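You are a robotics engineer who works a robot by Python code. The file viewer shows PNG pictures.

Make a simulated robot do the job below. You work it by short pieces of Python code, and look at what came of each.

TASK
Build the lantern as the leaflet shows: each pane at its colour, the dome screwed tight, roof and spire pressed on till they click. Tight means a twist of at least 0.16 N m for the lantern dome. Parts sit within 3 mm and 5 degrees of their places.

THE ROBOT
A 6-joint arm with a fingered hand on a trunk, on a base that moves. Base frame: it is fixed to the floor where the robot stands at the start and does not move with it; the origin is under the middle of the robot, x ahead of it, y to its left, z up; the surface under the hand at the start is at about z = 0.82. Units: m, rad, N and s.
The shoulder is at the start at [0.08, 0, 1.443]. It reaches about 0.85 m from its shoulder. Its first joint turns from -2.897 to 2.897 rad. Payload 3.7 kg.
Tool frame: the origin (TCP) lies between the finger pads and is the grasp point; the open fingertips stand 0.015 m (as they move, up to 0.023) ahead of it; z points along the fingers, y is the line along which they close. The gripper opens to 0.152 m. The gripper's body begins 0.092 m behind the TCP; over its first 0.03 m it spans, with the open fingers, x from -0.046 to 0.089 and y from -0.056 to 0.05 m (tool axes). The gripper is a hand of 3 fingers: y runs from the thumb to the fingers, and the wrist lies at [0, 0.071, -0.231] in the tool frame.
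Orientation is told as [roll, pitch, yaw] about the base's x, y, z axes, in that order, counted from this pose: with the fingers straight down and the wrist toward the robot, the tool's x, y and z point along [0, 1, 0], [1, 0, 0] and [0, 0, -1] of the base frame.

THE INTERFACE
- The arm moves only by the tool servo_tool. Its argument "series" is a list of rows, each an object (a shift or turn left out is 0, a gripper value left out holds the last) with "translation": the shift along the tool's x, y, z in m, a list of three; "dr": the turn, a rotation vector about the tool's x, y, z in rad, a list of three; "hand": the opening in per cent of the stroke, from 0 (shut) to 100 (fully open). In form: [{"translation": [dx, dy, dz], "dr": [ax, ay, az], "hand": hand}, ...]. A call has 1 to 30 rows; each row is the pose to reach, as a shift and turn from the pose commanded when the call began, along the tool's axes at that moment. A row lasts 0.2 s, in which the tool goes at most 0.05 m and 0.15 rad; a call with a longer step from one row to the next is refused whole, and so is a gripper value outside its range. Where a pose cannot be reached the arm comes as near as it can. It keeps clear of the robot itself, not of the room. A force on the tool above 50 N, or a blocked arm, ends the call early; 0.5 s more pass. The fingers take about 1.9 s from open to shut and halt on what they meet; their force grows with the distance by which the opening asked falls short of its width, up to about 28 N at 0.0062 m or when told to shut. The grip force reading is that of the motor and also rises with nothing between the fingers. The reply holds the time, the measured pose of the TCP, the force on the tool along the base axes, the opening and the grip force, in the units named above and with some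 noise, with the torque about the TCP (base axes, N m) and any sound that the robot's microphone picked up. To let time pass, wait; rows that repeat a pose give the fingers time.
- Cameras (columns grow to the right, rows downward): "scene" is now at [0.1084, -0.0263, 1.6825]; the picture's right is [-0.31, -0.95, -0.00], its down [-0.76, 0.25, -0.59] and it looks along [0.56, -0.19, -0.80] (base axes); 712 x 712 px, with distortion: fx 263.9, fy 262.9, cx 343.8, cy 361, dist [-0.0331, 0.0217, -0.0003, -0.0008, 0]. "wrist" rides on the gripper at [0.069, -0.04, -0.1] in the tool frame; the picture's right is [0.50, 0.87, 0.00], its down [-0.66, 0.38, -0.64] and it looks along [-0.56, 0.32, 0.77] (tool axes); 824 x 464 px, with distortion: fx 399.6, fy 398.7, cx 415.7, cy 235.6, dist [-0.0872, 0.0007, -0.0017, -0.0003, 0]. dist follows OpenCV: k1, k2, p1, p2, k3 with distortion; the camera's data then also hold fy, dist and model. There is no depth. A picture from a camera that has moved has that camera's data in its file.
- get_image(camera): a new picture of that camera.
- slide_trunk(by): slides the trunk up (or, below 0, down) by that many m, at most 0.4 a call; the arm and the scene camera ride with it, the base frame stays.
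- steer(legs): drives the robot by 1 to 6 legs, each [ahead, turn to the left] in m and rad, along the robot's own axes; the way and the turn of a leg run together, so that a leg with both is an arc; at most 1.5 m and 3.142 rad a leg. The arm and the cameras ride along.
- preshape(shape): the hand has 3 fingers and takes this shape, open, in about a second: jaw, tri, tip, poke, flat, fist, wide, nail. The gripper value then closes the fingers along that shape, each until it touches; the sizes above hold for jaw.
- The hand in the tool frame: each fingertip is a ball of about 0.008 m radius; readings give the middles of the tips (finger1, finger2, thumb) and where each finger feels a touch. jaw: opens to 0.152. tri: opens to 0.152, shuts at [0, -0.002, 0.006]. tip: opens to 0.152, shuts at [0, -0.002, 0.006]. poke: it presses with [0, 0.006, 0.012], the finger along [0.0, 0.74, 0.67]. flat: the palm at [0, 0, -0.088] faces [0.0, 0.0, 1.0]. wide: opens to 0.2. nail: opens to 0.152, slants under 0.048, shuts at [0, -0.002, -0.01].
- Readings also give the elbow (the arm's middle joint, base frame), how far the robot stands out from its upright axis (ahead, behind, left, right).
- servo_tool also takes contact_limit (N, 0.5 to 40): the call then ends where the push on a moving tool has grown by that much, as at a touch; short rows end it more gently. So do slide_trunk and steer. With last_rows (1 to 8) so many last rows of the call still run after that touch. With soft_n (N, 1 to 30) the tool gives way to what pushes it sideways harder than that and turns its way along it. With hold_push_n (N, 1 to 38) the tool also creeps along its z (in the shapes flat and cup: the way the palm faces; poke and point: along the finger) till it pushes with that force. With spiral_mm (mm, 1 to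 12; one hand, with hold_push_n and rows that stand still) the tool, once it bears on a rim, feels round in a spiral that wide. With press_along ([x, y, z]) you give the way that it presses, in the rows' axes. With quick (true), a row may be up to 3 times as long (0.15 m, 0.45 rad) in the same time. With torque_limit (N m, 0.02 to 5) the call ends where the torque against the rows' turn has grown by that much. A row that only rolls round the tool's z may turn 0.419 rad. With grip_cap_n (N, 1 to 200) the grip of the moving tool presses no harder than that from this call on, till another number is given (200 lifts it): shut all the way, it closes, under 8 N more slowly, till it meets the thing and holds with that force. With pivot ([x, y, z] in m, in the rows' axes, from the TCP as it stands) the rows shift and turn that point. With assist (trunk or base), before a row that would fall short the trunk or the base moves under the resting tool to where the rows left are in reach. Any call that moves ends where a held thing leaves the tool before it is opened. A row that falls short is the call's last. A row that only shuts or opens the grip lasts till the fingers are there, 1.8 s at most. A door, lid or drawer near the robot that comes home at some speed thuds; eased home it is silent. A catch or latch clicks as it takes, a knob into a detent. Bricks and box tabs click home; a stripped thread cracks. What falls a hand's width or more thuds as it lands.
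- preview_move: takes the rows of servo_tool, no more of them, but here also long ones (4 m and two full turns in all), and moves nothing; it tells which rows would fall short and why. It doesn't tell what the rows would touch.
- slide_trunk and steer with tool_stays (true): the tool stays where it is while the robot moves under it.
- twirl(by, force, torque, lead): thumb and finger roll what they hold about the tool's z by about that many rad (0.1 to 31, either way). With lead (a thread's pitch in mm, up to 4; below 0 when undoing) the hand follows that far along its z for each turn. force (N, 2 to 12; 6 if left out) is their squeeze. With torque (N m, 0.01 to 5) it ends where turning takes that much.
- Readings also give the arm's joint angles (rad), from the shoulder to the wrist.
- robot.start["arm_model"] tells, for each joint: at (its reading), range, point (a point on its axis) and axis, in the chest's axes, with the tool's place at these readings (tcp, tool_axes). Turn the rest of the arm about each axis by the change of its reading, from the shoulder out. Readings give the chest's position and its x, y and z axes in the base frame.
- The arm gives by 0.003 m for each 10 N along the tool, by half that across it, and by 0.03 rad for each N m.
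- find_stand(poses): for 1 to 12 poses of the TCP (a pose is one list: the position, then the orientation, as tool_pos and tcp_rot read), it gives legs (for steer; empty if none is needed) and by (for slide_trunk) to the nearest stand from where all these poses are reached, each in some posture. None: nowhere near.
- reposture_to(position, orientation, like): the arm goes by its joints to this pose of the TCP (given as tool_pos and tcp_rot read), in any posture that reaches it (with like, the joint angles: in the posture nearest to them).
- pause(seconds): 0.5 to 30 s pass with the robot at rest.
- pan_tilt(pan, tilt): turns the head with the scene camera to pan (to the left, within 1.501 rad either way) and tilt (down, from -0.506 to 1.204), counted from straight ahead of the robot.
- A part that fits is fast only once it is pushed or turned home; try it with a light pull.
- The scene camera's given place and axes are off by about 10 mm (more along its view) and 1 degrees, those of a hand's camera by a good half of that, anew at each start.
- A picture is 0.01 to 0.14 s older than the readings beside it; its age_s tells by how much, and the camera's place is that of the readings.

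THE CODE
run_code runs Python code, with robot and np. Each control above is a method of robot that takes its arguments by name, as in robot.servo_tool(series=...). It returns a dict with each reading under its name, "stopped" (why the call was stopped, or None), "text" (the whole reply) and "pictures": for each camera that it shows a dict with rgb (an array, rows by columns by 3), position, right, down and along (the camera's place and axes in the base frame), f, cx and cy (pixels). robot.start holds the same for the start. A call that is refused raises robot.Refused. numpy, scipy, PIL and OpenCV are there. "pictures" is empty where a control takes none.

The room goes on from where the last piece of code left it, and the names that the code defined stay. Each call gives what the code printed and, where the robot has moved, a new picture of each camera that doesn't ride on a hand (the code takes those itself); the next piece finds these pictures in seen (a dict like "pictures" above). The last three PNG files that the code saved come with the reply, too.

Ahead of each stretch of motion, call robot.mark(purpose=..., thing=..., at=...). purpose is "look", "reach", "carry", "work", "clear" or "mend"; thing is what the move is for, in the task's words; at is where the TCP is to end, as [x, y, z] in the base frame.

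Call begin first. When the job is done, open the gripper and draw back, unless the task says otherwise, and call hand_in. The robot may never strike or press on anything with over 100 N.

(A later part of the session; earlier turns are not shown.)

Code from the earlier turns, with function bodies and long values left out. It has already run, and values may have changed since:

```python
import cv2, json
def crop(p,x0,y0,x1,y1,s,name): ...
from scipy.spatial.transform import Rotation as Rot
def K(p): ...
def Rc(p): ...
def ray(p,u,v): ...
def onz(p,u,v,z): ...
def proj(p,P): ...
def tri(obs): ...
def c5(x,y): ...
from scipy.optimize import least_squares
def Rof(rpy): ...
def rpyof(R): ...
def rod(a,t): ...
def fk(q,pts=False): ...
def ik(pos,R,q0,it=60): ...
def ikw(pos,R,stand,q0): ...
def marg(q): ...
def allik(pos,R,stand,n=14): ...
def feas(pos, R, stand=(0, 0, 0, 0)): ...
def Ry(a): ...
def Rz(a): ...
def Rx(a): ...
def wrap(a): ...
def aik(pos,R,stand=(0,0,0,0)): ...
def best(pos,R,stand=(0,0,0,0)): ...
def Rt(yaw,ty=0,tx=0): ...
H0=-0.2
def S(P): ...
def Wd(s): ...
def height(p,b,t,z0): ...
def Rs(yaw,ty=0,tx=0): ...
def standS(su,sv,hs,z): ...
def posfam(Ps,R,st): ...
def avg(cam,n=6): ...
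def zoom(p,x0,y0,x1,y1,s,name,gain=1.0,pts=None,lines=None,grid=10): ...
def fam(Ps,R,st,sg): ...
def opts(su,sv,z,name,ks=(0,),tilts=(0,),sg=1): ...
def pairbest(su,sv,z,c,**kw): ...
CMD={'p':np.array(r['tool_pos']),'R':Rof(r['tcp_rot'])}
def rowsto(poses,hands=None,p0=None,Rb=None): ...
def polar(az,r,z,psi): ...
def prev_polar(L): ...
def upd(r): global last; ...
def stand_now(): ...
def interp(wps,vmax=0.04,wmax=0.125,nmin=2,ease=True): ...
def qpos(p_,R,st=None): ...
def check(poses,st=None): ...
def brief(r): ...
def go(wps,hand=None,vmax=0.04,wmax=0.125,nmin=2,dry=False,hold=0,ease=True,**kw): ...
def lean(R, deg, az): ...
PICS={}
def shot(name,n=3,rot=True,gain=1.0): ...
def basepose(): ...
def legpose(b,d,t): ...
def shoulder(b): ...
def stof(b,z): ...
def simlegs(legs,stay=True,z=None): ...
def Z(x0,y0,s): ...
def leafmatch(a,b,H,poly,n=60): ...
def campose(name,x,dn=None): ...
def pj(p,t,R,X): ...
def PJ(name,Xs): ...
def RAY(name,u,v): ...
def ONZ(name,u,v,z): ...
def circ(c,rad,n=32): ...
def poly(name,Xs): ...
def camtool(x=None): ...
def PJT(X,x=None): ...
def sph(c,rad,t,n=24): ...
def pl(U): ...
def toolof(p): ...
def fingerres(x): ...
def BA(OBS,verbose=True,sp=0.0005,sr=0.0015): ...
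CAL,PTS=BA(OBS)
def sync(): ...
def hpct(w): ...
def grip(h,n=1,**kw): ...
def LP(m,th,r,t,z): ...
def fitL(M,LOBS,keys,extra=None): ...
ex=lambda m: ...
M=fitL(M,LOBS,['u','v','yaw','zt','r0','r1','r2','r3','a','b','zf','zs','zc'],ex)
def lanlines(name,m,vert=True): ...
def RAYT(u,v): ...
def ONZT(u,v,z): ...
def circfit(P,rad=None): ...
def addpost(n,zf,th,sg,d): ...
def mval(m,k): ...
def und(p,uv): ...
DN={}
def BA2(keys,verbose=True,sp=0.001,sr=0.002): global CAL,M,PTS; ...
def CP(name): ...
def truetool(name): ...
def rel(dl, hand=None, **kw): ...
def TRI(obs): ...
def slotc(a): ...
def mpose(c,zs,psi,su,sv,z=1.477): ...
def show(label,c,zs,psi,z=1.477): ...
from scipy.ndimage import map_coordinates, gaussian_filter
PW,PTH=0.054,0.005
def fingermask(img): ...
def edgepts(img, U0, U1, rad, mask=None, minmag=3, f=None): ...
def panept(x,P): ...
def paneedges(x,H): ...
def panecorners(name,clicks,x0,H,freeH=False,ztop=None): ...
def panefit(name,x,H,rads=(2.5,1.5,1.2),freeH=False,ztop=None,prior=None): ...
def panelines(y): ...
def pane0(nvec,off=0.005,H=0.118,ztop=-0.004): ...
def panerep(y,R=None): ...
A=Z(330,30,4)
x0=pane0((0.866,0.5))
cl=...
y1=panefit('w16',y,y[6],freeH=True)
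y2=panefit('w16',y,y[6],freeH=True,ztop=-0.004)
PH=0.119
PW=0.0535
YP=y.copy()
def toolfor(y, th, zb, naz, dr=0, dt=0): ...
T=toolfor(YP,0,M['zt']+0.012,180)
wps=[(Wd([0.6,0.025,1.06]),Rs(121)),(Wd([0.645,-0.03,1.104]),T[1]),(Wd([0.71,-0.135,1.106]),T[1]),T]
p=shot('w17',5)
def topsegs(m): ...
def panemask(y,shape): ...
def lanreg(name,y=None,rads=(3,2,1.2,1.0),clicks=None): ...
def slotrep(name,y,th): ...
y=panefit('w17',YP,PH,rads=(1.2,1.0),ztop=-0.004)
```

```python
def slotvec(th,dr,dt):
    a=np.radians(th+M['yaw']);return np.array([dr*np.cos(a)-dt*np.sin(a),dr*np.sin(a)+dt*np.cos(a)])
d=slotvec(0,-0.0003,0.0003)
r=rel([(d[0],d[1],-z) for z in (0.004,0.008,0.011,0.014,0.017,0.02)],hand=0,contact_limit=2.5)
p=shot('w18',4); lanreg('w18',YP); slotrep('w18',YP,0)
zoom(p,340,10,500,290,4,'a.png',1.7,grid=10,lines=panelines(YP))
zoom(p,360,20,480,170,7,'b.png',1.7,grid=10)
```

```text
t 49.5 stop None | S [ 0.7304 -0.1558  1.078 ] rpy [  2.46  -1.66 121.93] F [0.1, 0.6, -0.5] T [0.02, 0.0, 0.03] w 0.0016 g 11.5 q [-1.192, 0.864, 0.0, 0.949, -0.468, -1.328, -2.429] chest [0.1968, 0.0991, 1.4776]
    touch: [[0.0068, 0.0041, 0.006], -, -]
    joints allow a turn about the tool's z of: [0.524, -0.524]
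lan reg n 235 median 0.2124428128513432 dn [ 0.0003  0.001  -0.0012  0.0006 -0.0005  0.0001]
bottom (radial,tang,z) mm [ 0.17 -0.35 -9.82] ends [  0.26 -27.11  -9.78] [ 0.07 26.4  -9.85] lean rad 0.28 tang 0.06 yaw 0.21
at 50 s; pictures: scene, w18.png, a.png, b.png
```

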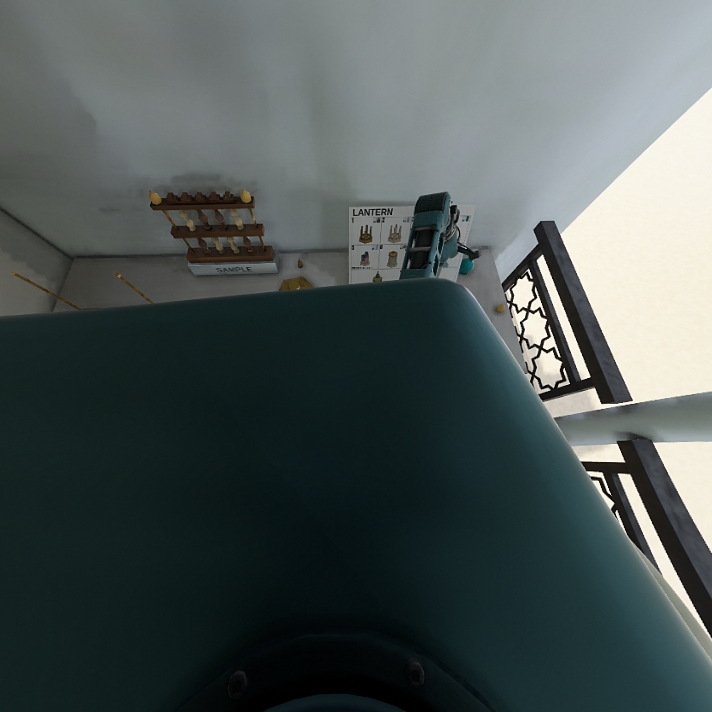

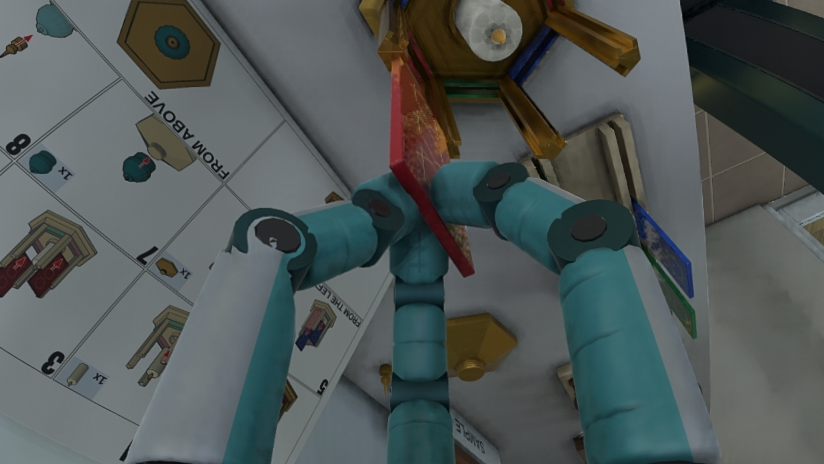

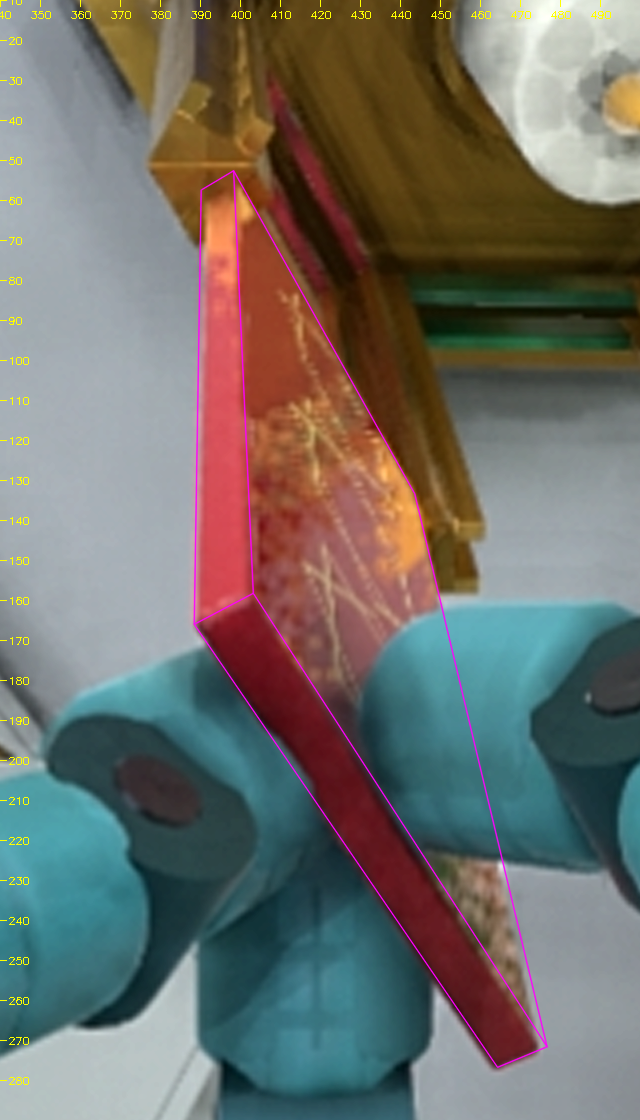

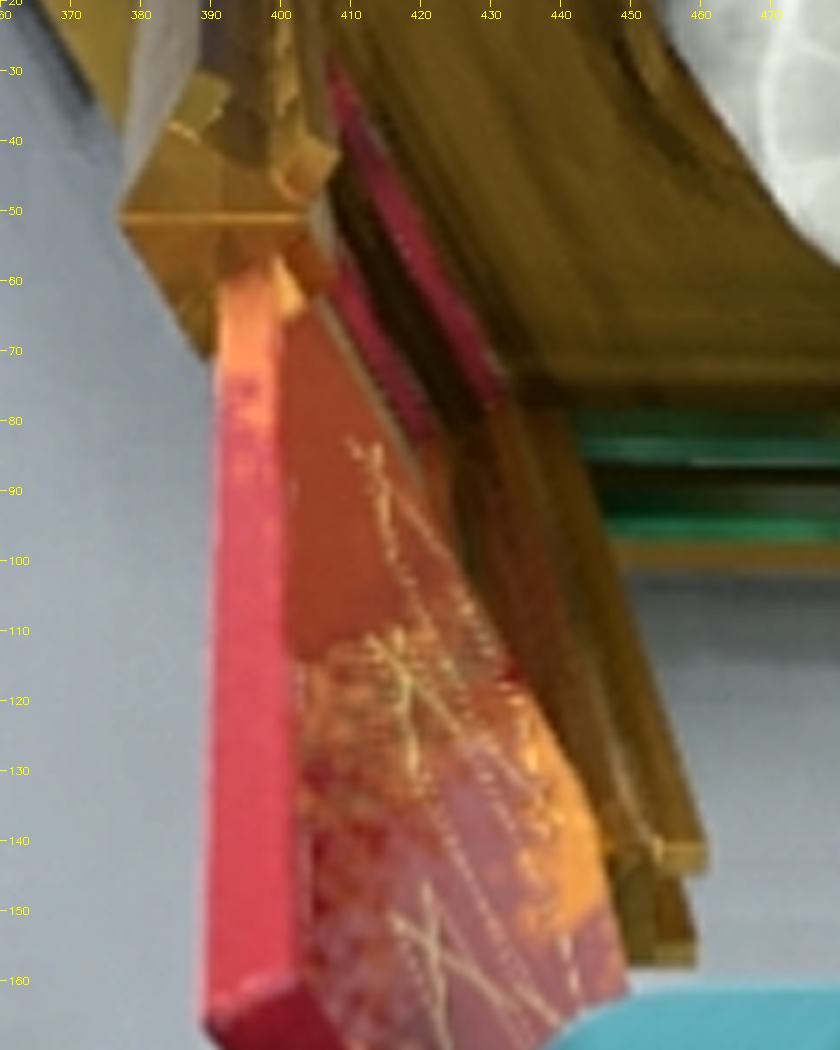

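```python
sync();print(check([(CMD['p']-[0,0,z],CMD['R']) for z in (0.05,0.1,0.115)]),qpos(CMD['p']-[0,0,0.112],CMD['R']))
zs=list(np.arange(0.02,0.101,0.02))+[0.104,0.107,0.109,0.111,0.113,0.115]
d=slotvec(0,-0.0002,0.0003)
r=rel([(d[0]*min(1,z/0.1),d[1]*min(1,z/0.1),-z) for z in zs],hand=0,contact_limit=3)
p=shot('w19',4); lanreg('w19',YP); slotrep('w19',YP,0)
zoom(p,330,90,560,320,4,'a.png',1.7,grid=10)
```

```text
0.67(6) X X None
t 54.3 stop None | S [ 0.7285 -0.155   0.9721] rpy [  2.23  -1.49 122.04] F [-0.1, -1.3, -0.2] T [-0.04, -0.01, 0.03] w 0.0015 g 11.5 q [-1.192, 1.004, 0.0, 0.234, -0.635, -0.831, -2.087] chest [0.1968, 0.0989, 1.4779]
    touch: [[0.0074, 0.004, 0.0055], -, -]
    out of reach, approached as far as the arm can: row 8 (row 8: the arm is stretched; short by 0.004 m and 0.0 rad)
    joints allow a turn about the tool's z of: [0.0, -0.524]
lan reg n 127 median 0.2158551500171675 dn [-0.001  -0.0006 -0.0008  0.0007 -0.0004  0.0004]
bottom (radial,tang,z) mm [  -0.42    0.7  -114.46] ends [  -0.29  -26.05 -114.44] [  -0.55   27.45 -114.47] lean rad 0.00 tang 0.04 yaw 0.28
at 54 s; pictures: scene, w19.png, a.png
```

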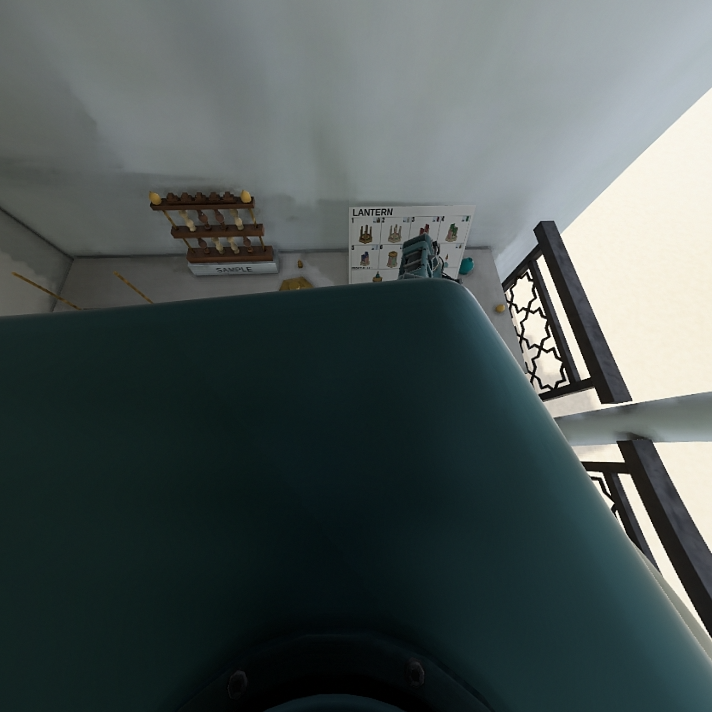

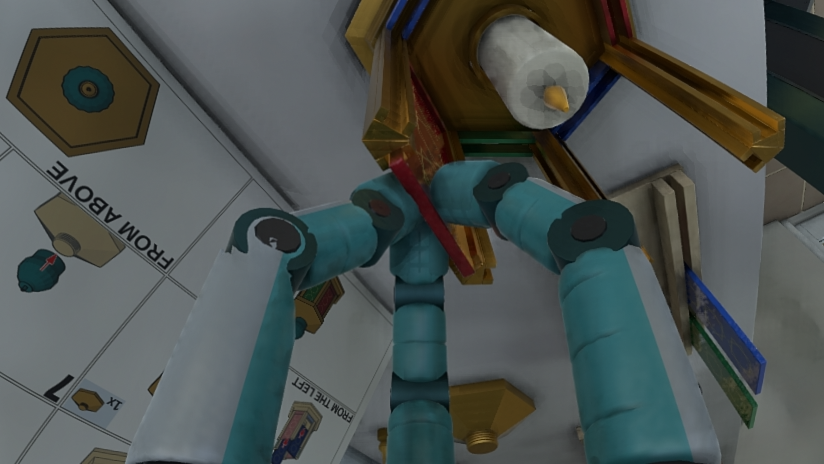

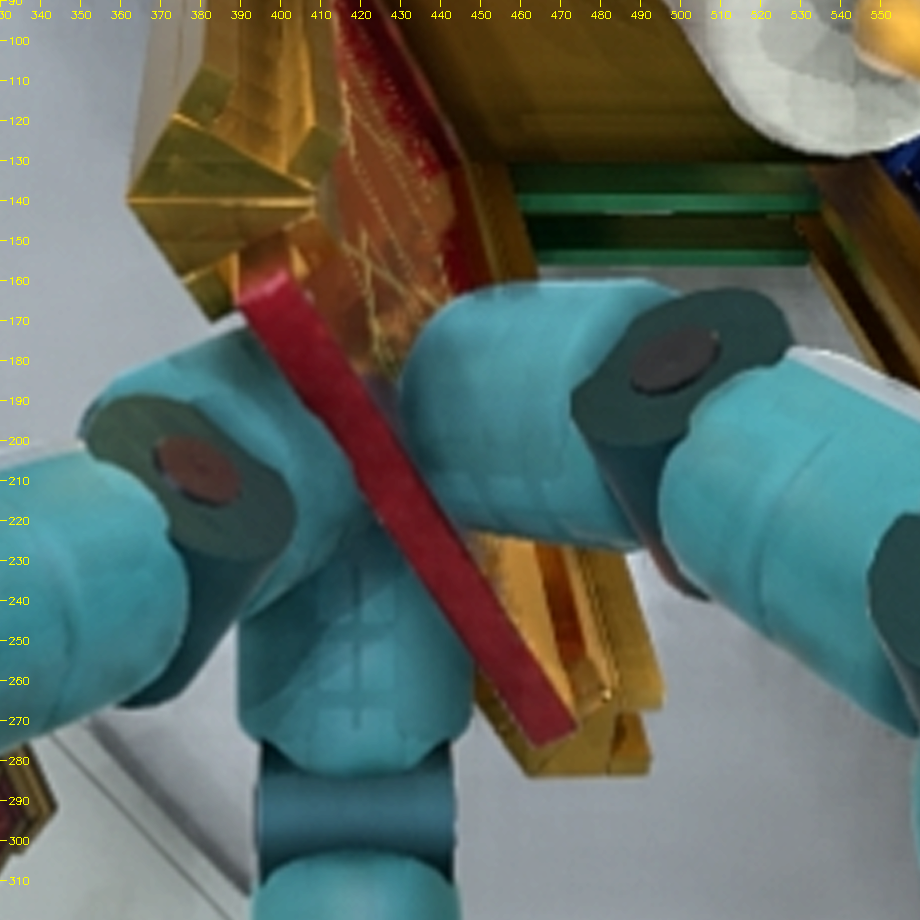

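```python
r=robot.slide_trunk(by=-0.008,contact_limit=3); upd(r); brief(r)
p=shot('w20',3); lanreg('w20',YP); slotrep('w20',YP,0)
zoom(p,330,90,560,320,4,'a.png',1.7,grid=10)
```

```text
t 55.7 stop the force on the tool changed by as much as was asked; the commanded pose is now the measured one | S [ 0.7282 -0.1552  0.9653] rpy [  2.29  -1.38 122.04] F [-0.3, 0.0, 1.4] T [0.01, 0.0, 0.02] w 0.0015 g 11.6 q [-1.192, 0.998, 0.0, 0.243, -0.635, -0.831, -2.089] chest [0.1978, 0.0992, 1.4719]
    touch: [[0.0068, 0.0039, 0.0063], -, -]
    stopped: the force on the tool changed by as much as was asked; the commanded pose is now the measured one
lan reg n 172 median 0.18897121823936486 dn [-0.0002  0.0008 -0.0002  0.0024 -0.0008 -0.0026]
bottom (radial,tang,z) mm [  -0.38    0.17 -120.44] ends [  -0.27  -26.58 -120.35] [  -0.49   26.92 -120.54] lean rad -0.10 tang 0.21 yaw 0.24
at 56 s; pictures: scene, w20.png, a.png
```

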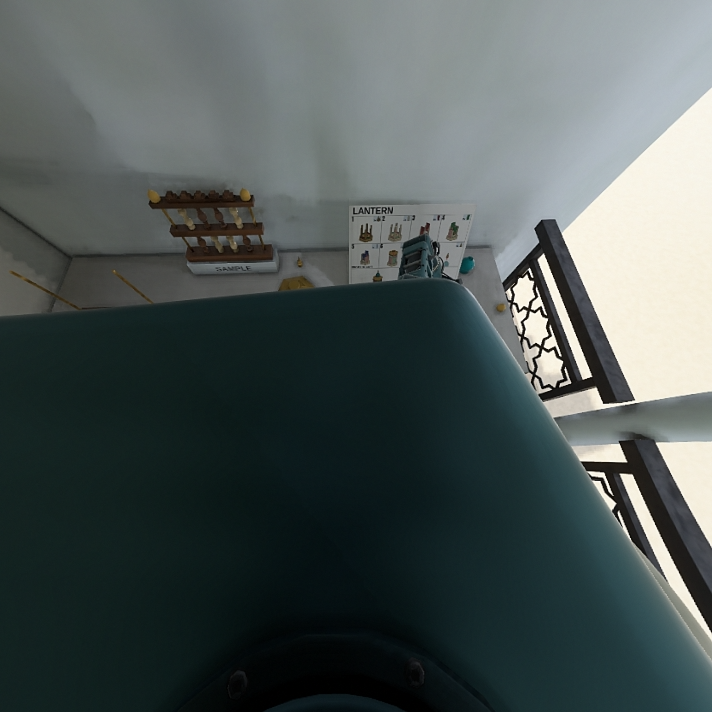

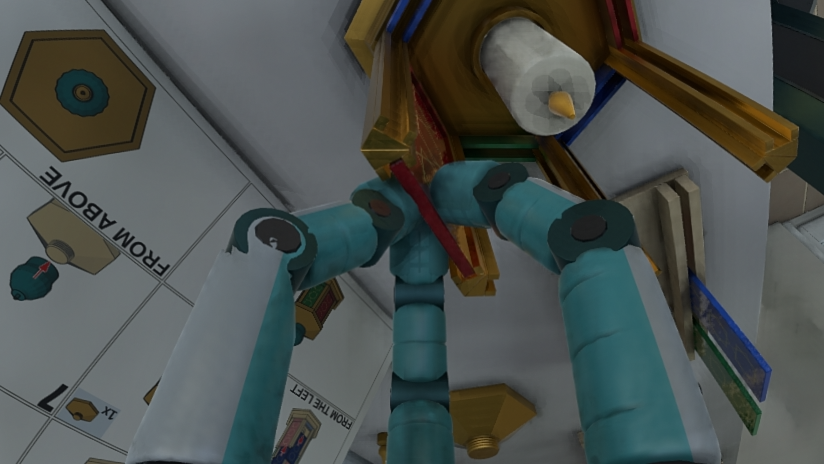

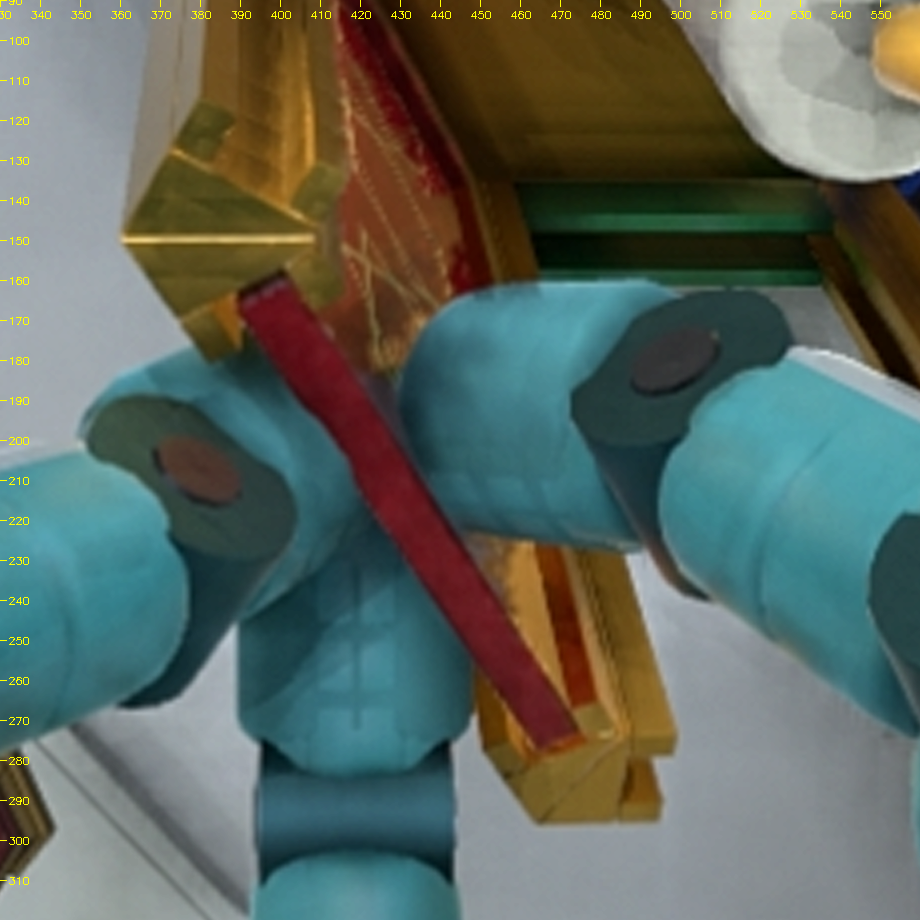

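```python
def safe(wps,mn=0.08,**kw):
    ps=interp(wps);L=[qpos(*x) for x in ps];m=min(-1 if q is None else marg(q) for q in L)
    print('min margin %.2f'%m)
    assert m>mn,check(ps)
    return go(wps,**kw)
robot.mark(purpose='clear',thing='red pane',at=Wd([0.728,-0.155,1.0]).tolist())
r=grip(hpct(0.021))
r=rel([(0,0,0.008),(0,0,0.024)])
robot.mark(purpose='reach',thing='red pane',at=Wd([0.665,0.205,0.9455]).tolist())
sync()
r=safe([(Wd([0.71,-0.11,1.02]),Rs(121)),(Wd([0.67,0.16,1.015]),Rs(120.8)),(Wd([0.6645,0.205,0.985]),Rs(120.8))],hand=hpct(0.034))
p=shot('w21',4); print(S(toolof(p)[0]))
zoom(p,360,20,490,220,5.5,'a.png',1.6,grid=10)
```

```text
t 57.2 stop None | S [ 0.7289 -0.1543  0.9658] rpy [  2.29  -1.38 122.04] F [-0.1, 1.3, -0.3] T [0.02, -0.01, 0.04] w 0.0215 g 0.1 q [-1.192, 0.998, 0.0, 0.243, -0.635, -0.831, -2.087] chest [0.1981, 0.0991, 1.472]
    mean force: [0.2, -0.2, 0.63]
    joints allow a turn about the tool's z of: [0.0, -0.524]
[[0.0165, 0.0103, 0.0057], [-0.0171, 0.0097, 0.006], [-0.0004, -0.0195, 0.0062]]
t 57.9 stop None | S [ 0.7285 -0.1541  0.989 ] rpy [  2.18  -1.26 122.04] F [0.4, 0.1, -0.7] T [-0.01, 0.01, 0.0] w 0.0214 g 0.0 q [-1.192, 0.871, 0.0, 0.611, -0.536, -1.031, -2.255] chest [0.1974, 0.1003, 1.4724]
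    joints allow a turn about the tool's z of: [0.175, -0.524]
min margin 0.35
t 60.5 stop None | S [0.6645 0.204  0.985 ] rpy [  0.23   0.17 120.66] F [0.4, 1.3, -0.1] T [0.01, -0.04, 0.01] w 0.033 g 0.0 q [-1.911, 0.637, 0.0, 1.054, -0.696, -1.6, -1.726] chest [0.1981, 0.1008, 1.4716]
    joints allow a turn about the tool's z of: [0.698, -1.222]
[0.6658 0.2061 0.9849]
at 61 s; pictures: scene, w21.png, a.png
```

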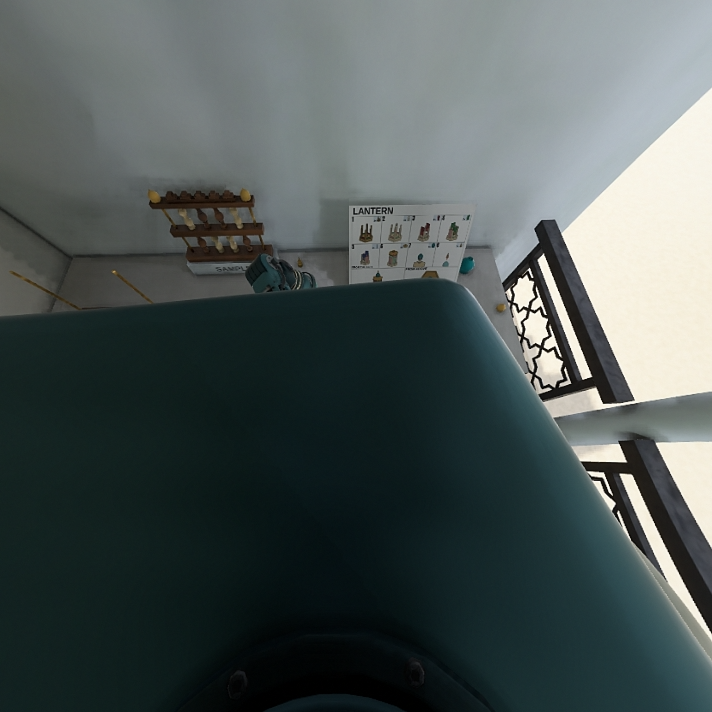

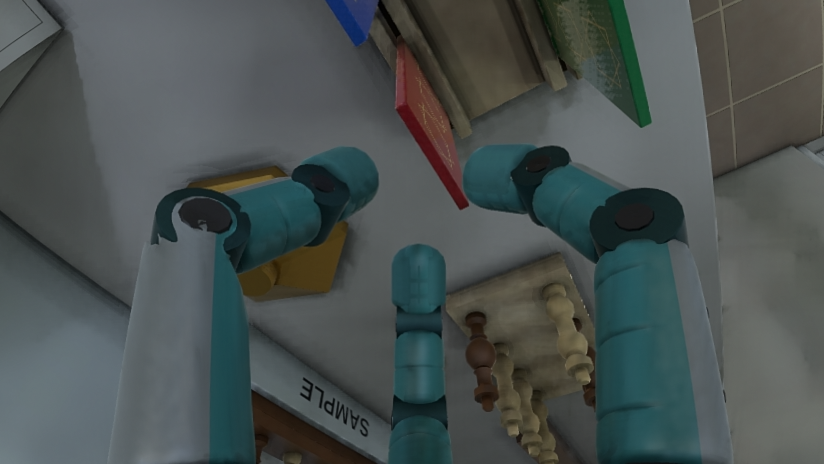

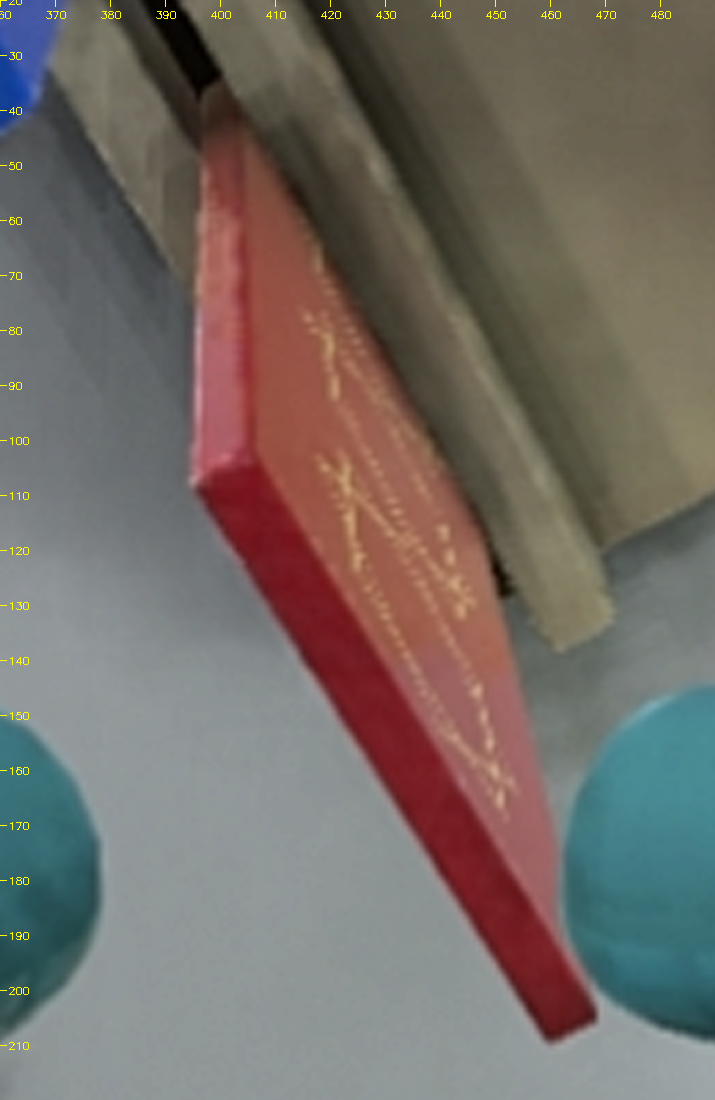

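```python
A=Z(360,20,5.5)
def topcentre(name,pts,z=0.949):
    cs=np.array([ONZ(name,*q,z) for q in pts]);print(cs,cs.mean(0));return cs.mean(0)
c=topcentre('w21',[A(*q) for q in ((253,454),(192,486),(550,1044),(600,1018))])
sync()
r=safe([(Wd([c[0]+0.0055,c[1],0.9455]),Rs(120.8))],hand=hpct(0.03),vmax=0.016)
r=grip(0,2,grip_cap_n=16)
robot.mark(purpose='carry',thing='red pane',at=Wd([0.617,-0.155,0.966]).tolist())
print(r['grip_force'])
if r['grip_force']>5:
    r=rel([(0,0,0.006),(0,0,0.018),(0,0,0.036),(0,0,0.055)],hand=0)
p=shot('w22',4)
zoom(p,330,30,540,300,4,'a.png',1.6,grid=20,lines=None)
```

```text
[[0.6557 0.179  0.949 ]
 [0.6604 0.1789 0.949 ]
 [0.6594 0.2328 0.949 ]
 [0.6548 0.2324 0.949 ]] [0.6576 0.2058 0.949 ]
min margin 0.46
t 61.8 stop None | S [0.663  0.2029 0.9459] rpy [  0.17   0.06 120.78] F [-0.3, -0.4, -0.8] T [0.03, 0.01, 0.02] w 0.0285 g 0.1 q [-1.913, 0.639, 0.0, 0.904, -0.696, -1.487, -1.63] chest [0.1985, 0.1006, 1.4716]
    joints allow a turn about the tool's z of: [0.524, -1.222]
t 63.3 stop None | S [0.6623 0.2052 0.9463] rpy [  0.17   0.06 120.78] F [0.6, 0.5, -0.1] T [0.0, 0.02, 0.0] w 0.001 g 16.8 q [-1.913, 0.637, 0.0, 0.904, -0.696, -1.487, -1.63] chest [0.1981, 0.1007, 1.4716]
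    mean force: [-0.02, -0.15, 0.37]
    touch: [[0.0066, 0.0042, 0.0071], -, [0.0018, -0.0033, 0.0063]]
    joints allow a turn about the tool's z of: [0.524, -1.222]
[[0.0115, 0.006, 0.0068], [-0.0066, 0.0037, 0.0047], [-0.0003, -0.0074, 0.0062]]
16.8
t 64.5 stop None | S [0.6639 0.2051 1.0008] rpy [  0.17   0.06 120.78] F [0.4, -0.1, -0.1] T [0.05, 0.02, 0.0] w 0.0011 g 16.3 q [-1.913, 0.627, 0.0, 1.136, -0.696, -1.655, -1.77] chest [0.1979, 0.1006, 1.4716]
    touch: [[0.0058, 0.0044, 0.0058], -, [0.0012, -0.0013, 0.0058]]
    joints allow a turn about the tool's z of: [1.047, -1.222]
at 65 s; pictures: scene, w22.png, a.png
```

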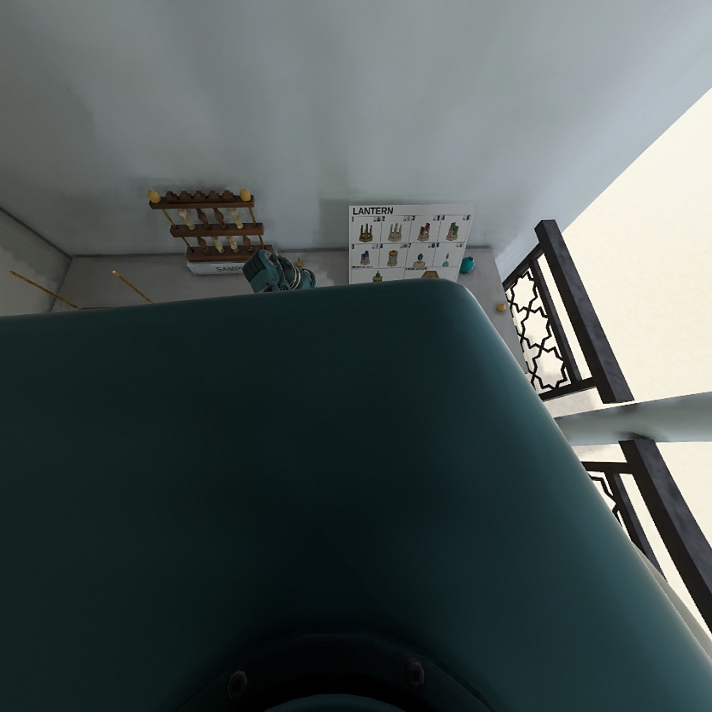

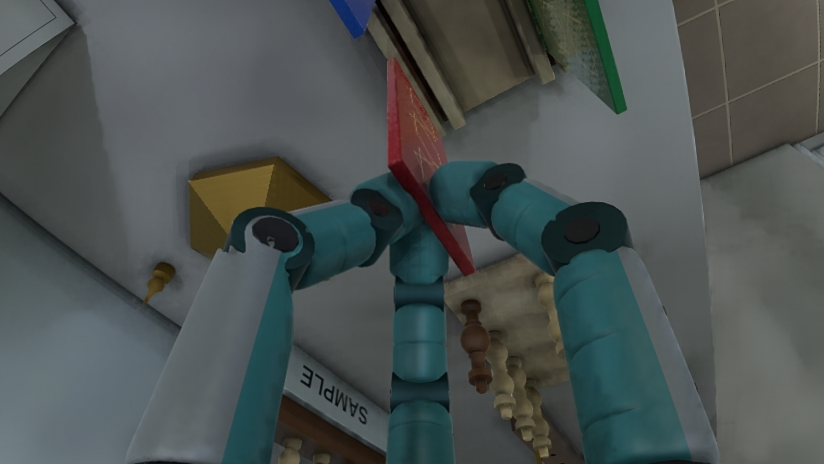

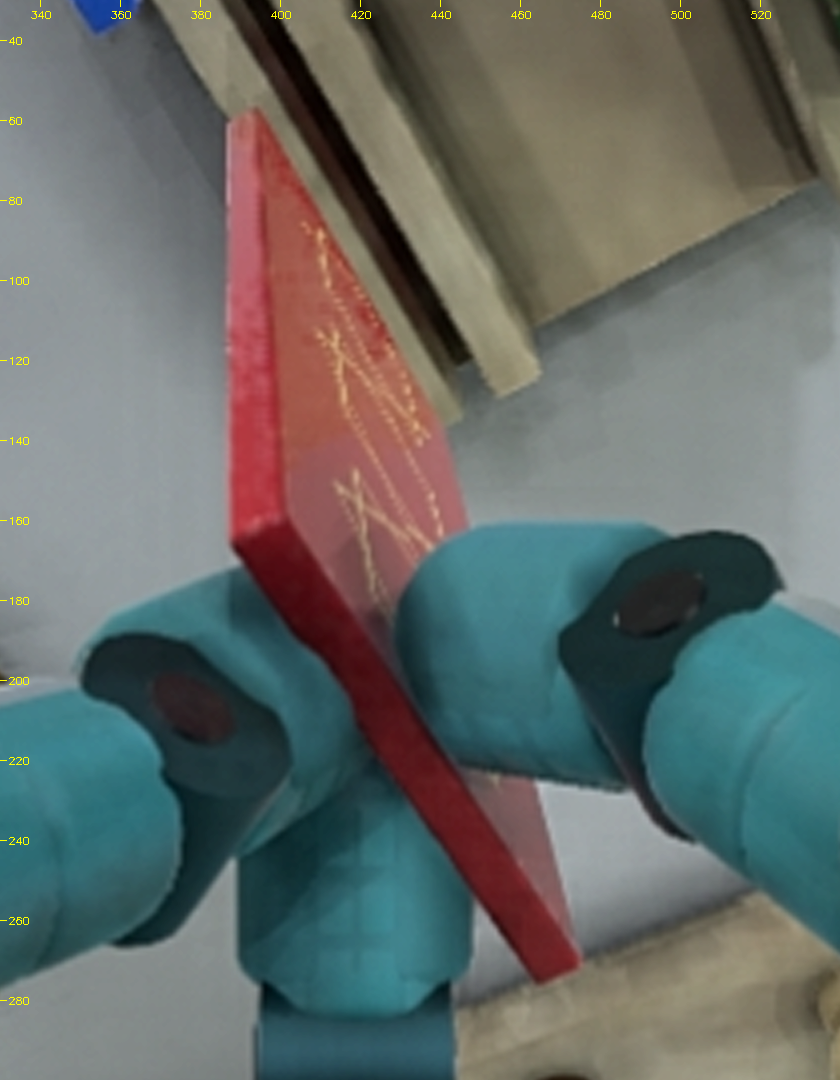

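```python
A=Z(330,30,4)
cl=[((1,1,1),A(286,515)),((-1,1,1),A(231,545)),((1,-1,1),A(583,964)),((-1,-1,1),A(540,985)),((1,1,0),A(256,106)),((-1,1,0),A(226,122))]
y=np.r_[panecorners('w22',cl,YP[:6],PH,False,-0.004),PH];panerep(y)
y2=panefit('w22',y,PH,rads=(1.2,1.0),ztop=-0.004);panerep(y2)
y3=panefit('w22',y,PH,rads=(1.2,1.0),freeH=True);panerep(y3)
zoom(PICS['w22'],350,40,500,290,5,'c.png',1.6,grid=20,lines=panelines(y2))
YP=y.copy()
T=toolfor(YP,180,M['zt']+0.012,180);print(S(T[0]),np.degrees(rpyof(Rz(-H0)@T[1])))
sync()
wps=[(Wd([0.664,0.2,1.07]),Rs(121)),(Wd([0.66,0.14,1.097]),Rs(121.5)),(Wd([0.635,-0.03,1.106]),T[1]),(T[0]+Wd([0,0.02,0.008]),T[1]),T]
r=safe(wps,vmax=0.04)
p=shot('w23',5)
lanreg('w23',YP);slotrep('w23',YP,180);slotrep('w23',y2,180)
zoom(p,200,0,500,200,4.5,'a.png',1.7,grid=10,lines=panelines(YP)+lanlines('w23',M,False))
```

```text
[ 0.4 -0.3 -0.5  0.2  0.9  0.2 -0.6  0.3  0.2 -0.5 -0.3  0.4  0.8]
bottom in tool [-0.0017 -0.0002  0.1156] top [ 0.0051  0.0039 -0.0032] normal az in tool 30.52 lean normal 3.84 lean in plane -0.04
pane fit n 236 median 0.15389449737834035 H 0.119 top z -0.0025330503615013378
bottom in tool [-0.0019 -0.0001  0.1162] top [ 0.0046  0.0042 -0.0025] normal az in tool 30.66 lean normal 3.73 lean in plane -0.18
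pane fit n 238 median 0.1565774399128489 H 0.11740052143377229 top z -0.002653764147835594
bottom in tool [-0.0015 -0.0003  0.1145] top [ 0.0046  0.0041 -0.0027] normal az in tool 30.71 lean normal 3.66 lean in plane -0.31
[ 0.6175 -0.1562  1.0978] [  3.2949  -1.9826 121.2745]
min margin 0.14
t 67.4 stop None | S [ 0.6175 -0.1565  1.0986] rpy [  3.44  -2.06 121.3 ] F [0.0, 0.0, -0.2] T [0.01, -0.03, -0.03] w 0.0011 g 15.6 q [-1.122, 0.565, 0.0, 1.642, -0.436, -1.672, -2.658] chest [0.1981, 0.1005, 1.4716]
    touch: [[0.0064, 0.004, 0.0063], -, -]
    joints allow a turn about the tool's z of: [0.873, -0.349]
lan reg n 247 median 0.18395775727561825 dn [ 0.001  -0.0005 -0.0037  0.0004 -0.0003 -0.0008]
bottom (radial,tang,z) mm [-0.67  0.29  8.62] ends [-0.67 27.04  8.63] [ -0.67 -26.46   8.6 ] lean rad -0.15 tang -0.02 yaw -0.00
bottom (radial,tang,z) mm [-0.77  0.07  7.95] ends [-0.7  26.82  8.03] [ -0.83 -26.68   7.87] lean rad -0.26 tang -0.17 yaw -0.14
at 67 s; pictures: scene, c.png, w23.png, a.png
```

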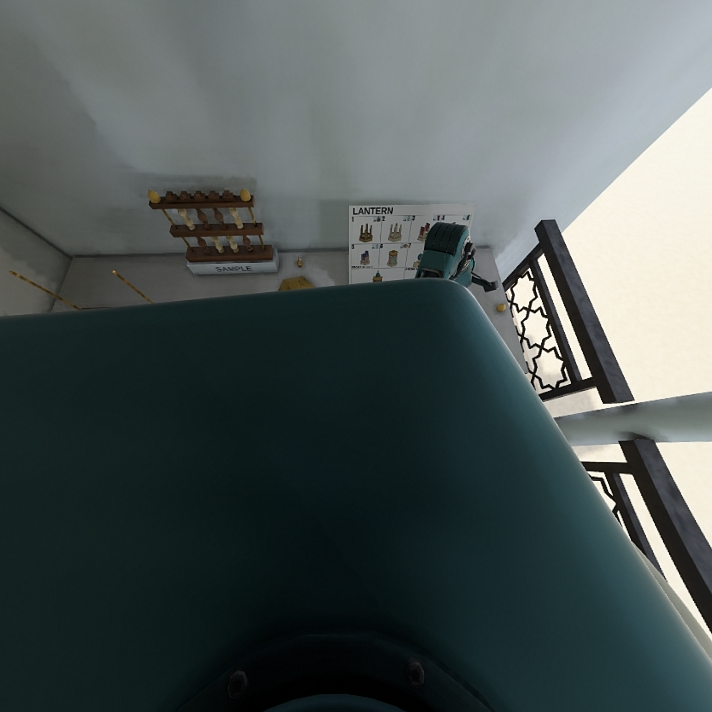

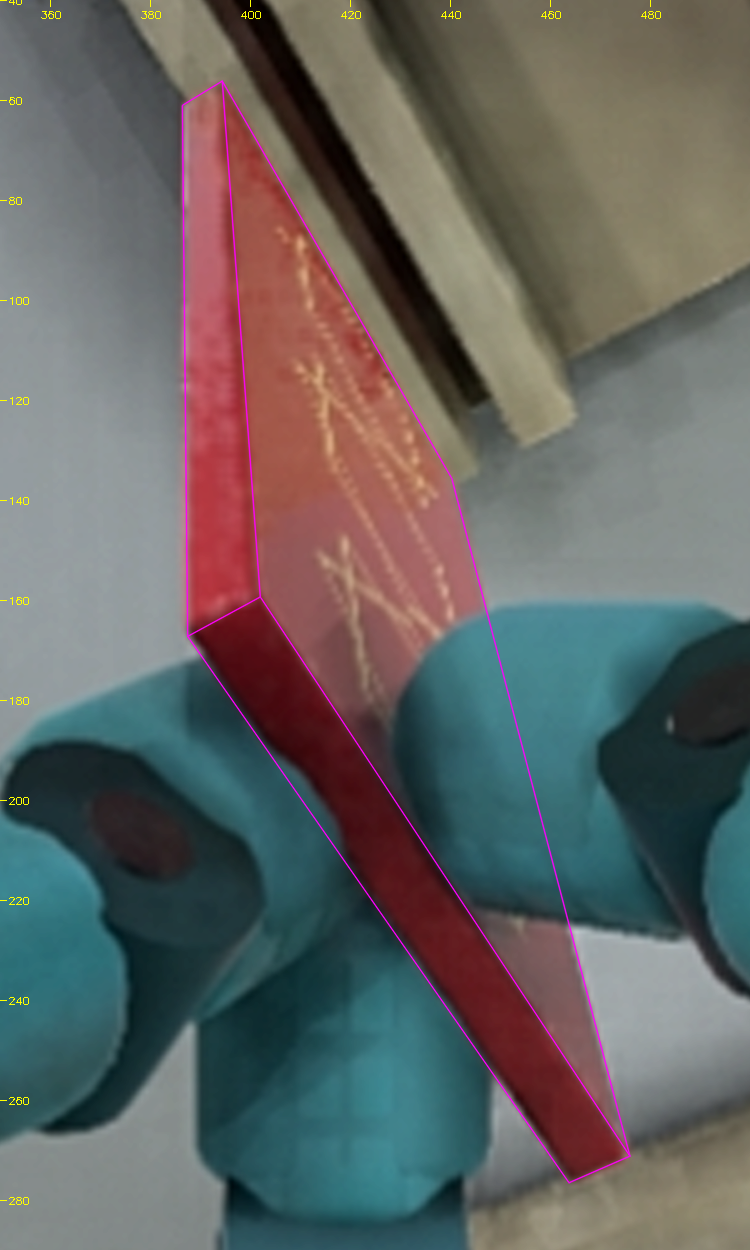

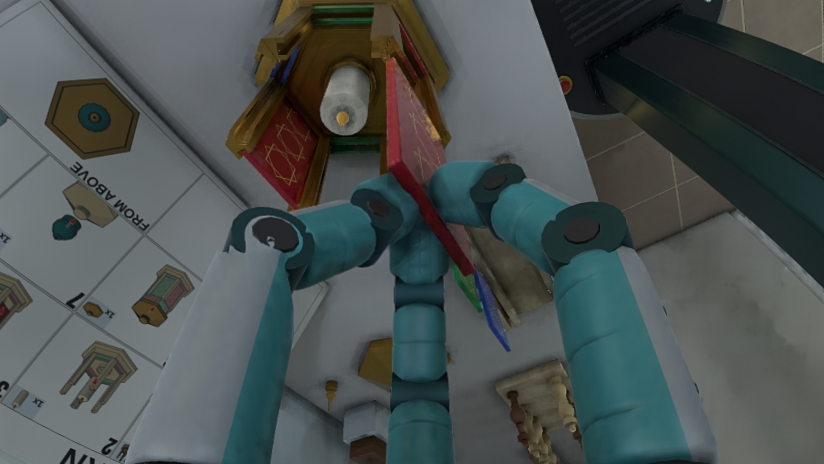

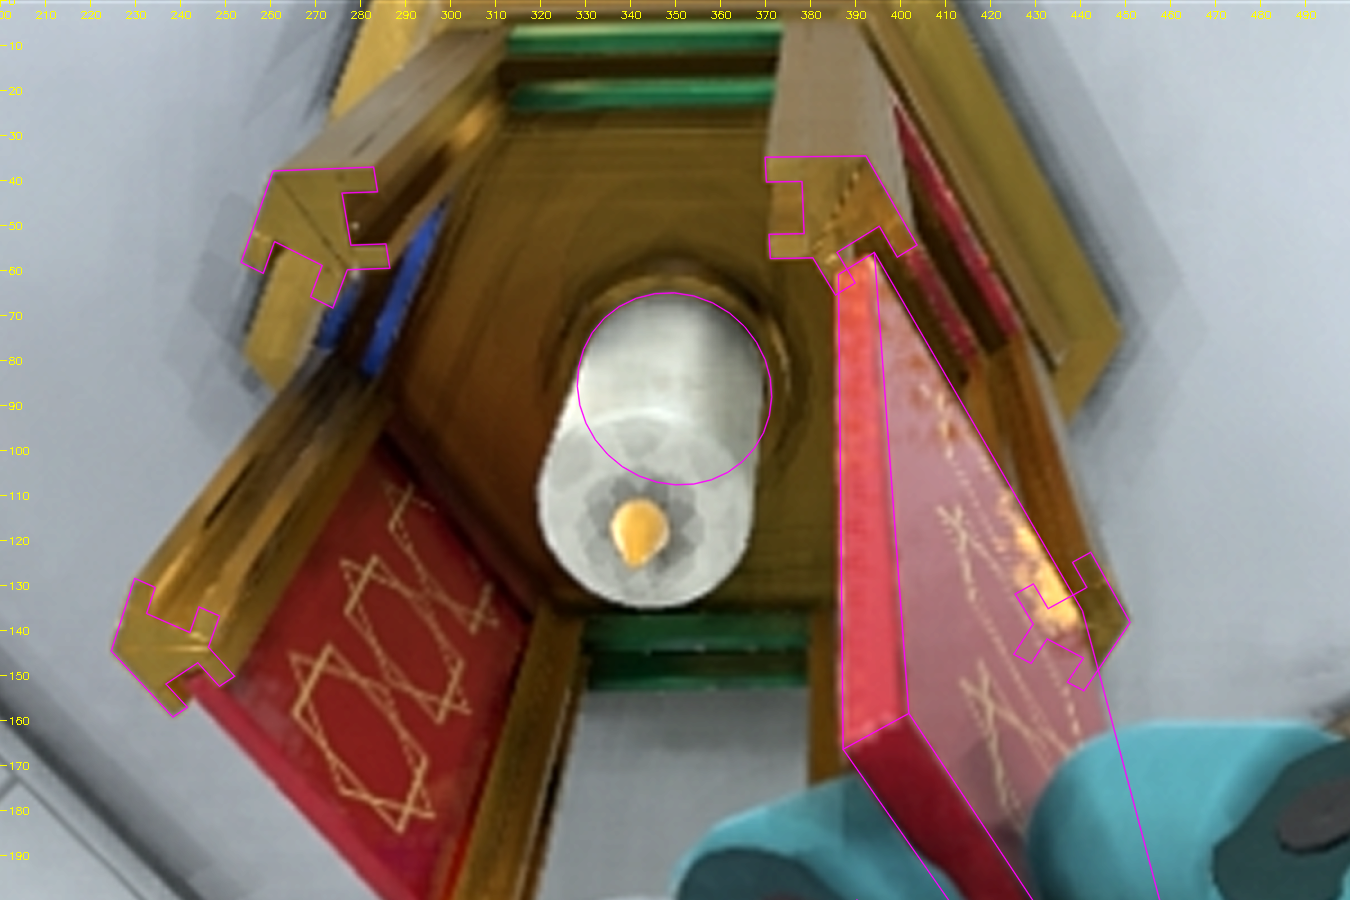

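```python
d=slotvec(180,0.0009,-0.0002)
r=rel([(d[0],d[1],-z) for z in (0.003,0.006,0.009,0.012,0.015,0.018)],hand=0,contact_limit=2.5)
p=shot('w24',4); lanreg('w24',YP); b,up,yaw=slotrep('w24',YP,180)
zoom(p,350,20,480,180,6.5,'a.png',1.7,grid=10,lines=panelines(YP))
```

```text
t 68.9 stop None | S [ 0.6179 -0.1566  1.0802] rpy [  3.32  -2.35 121.41] F [0.2, -0.4, -0.5] T [-0.03, 0.02, -0.03] w 0.0011 g 16.2 q [-1.121, 0.539, 0.0, 1.616, -0.428, -1.628, -2.635] chest [0.1979, 0.1005, 1.4716]
    touch: [[0.0052, 0.0042, 0.0056], -, -]
    joints allow a turn about the tool's z of: [0.873, -0.349]
lan reg n 219 median 0.20999381817742072 dn [ 0.0004  0.0005 -0.0018  0.0003 -0.0003  0.0007]
bottom (radial,tang,z) mm [-0.22 -1.6  -8.61] ends [-0.23 25.15 -8.75] [ -0.2  -28.35  -8.48] lean rad -0.05 tang 0.29 yaw 0.03
at 69 s; pictures: scene, w24.png, a.png
```

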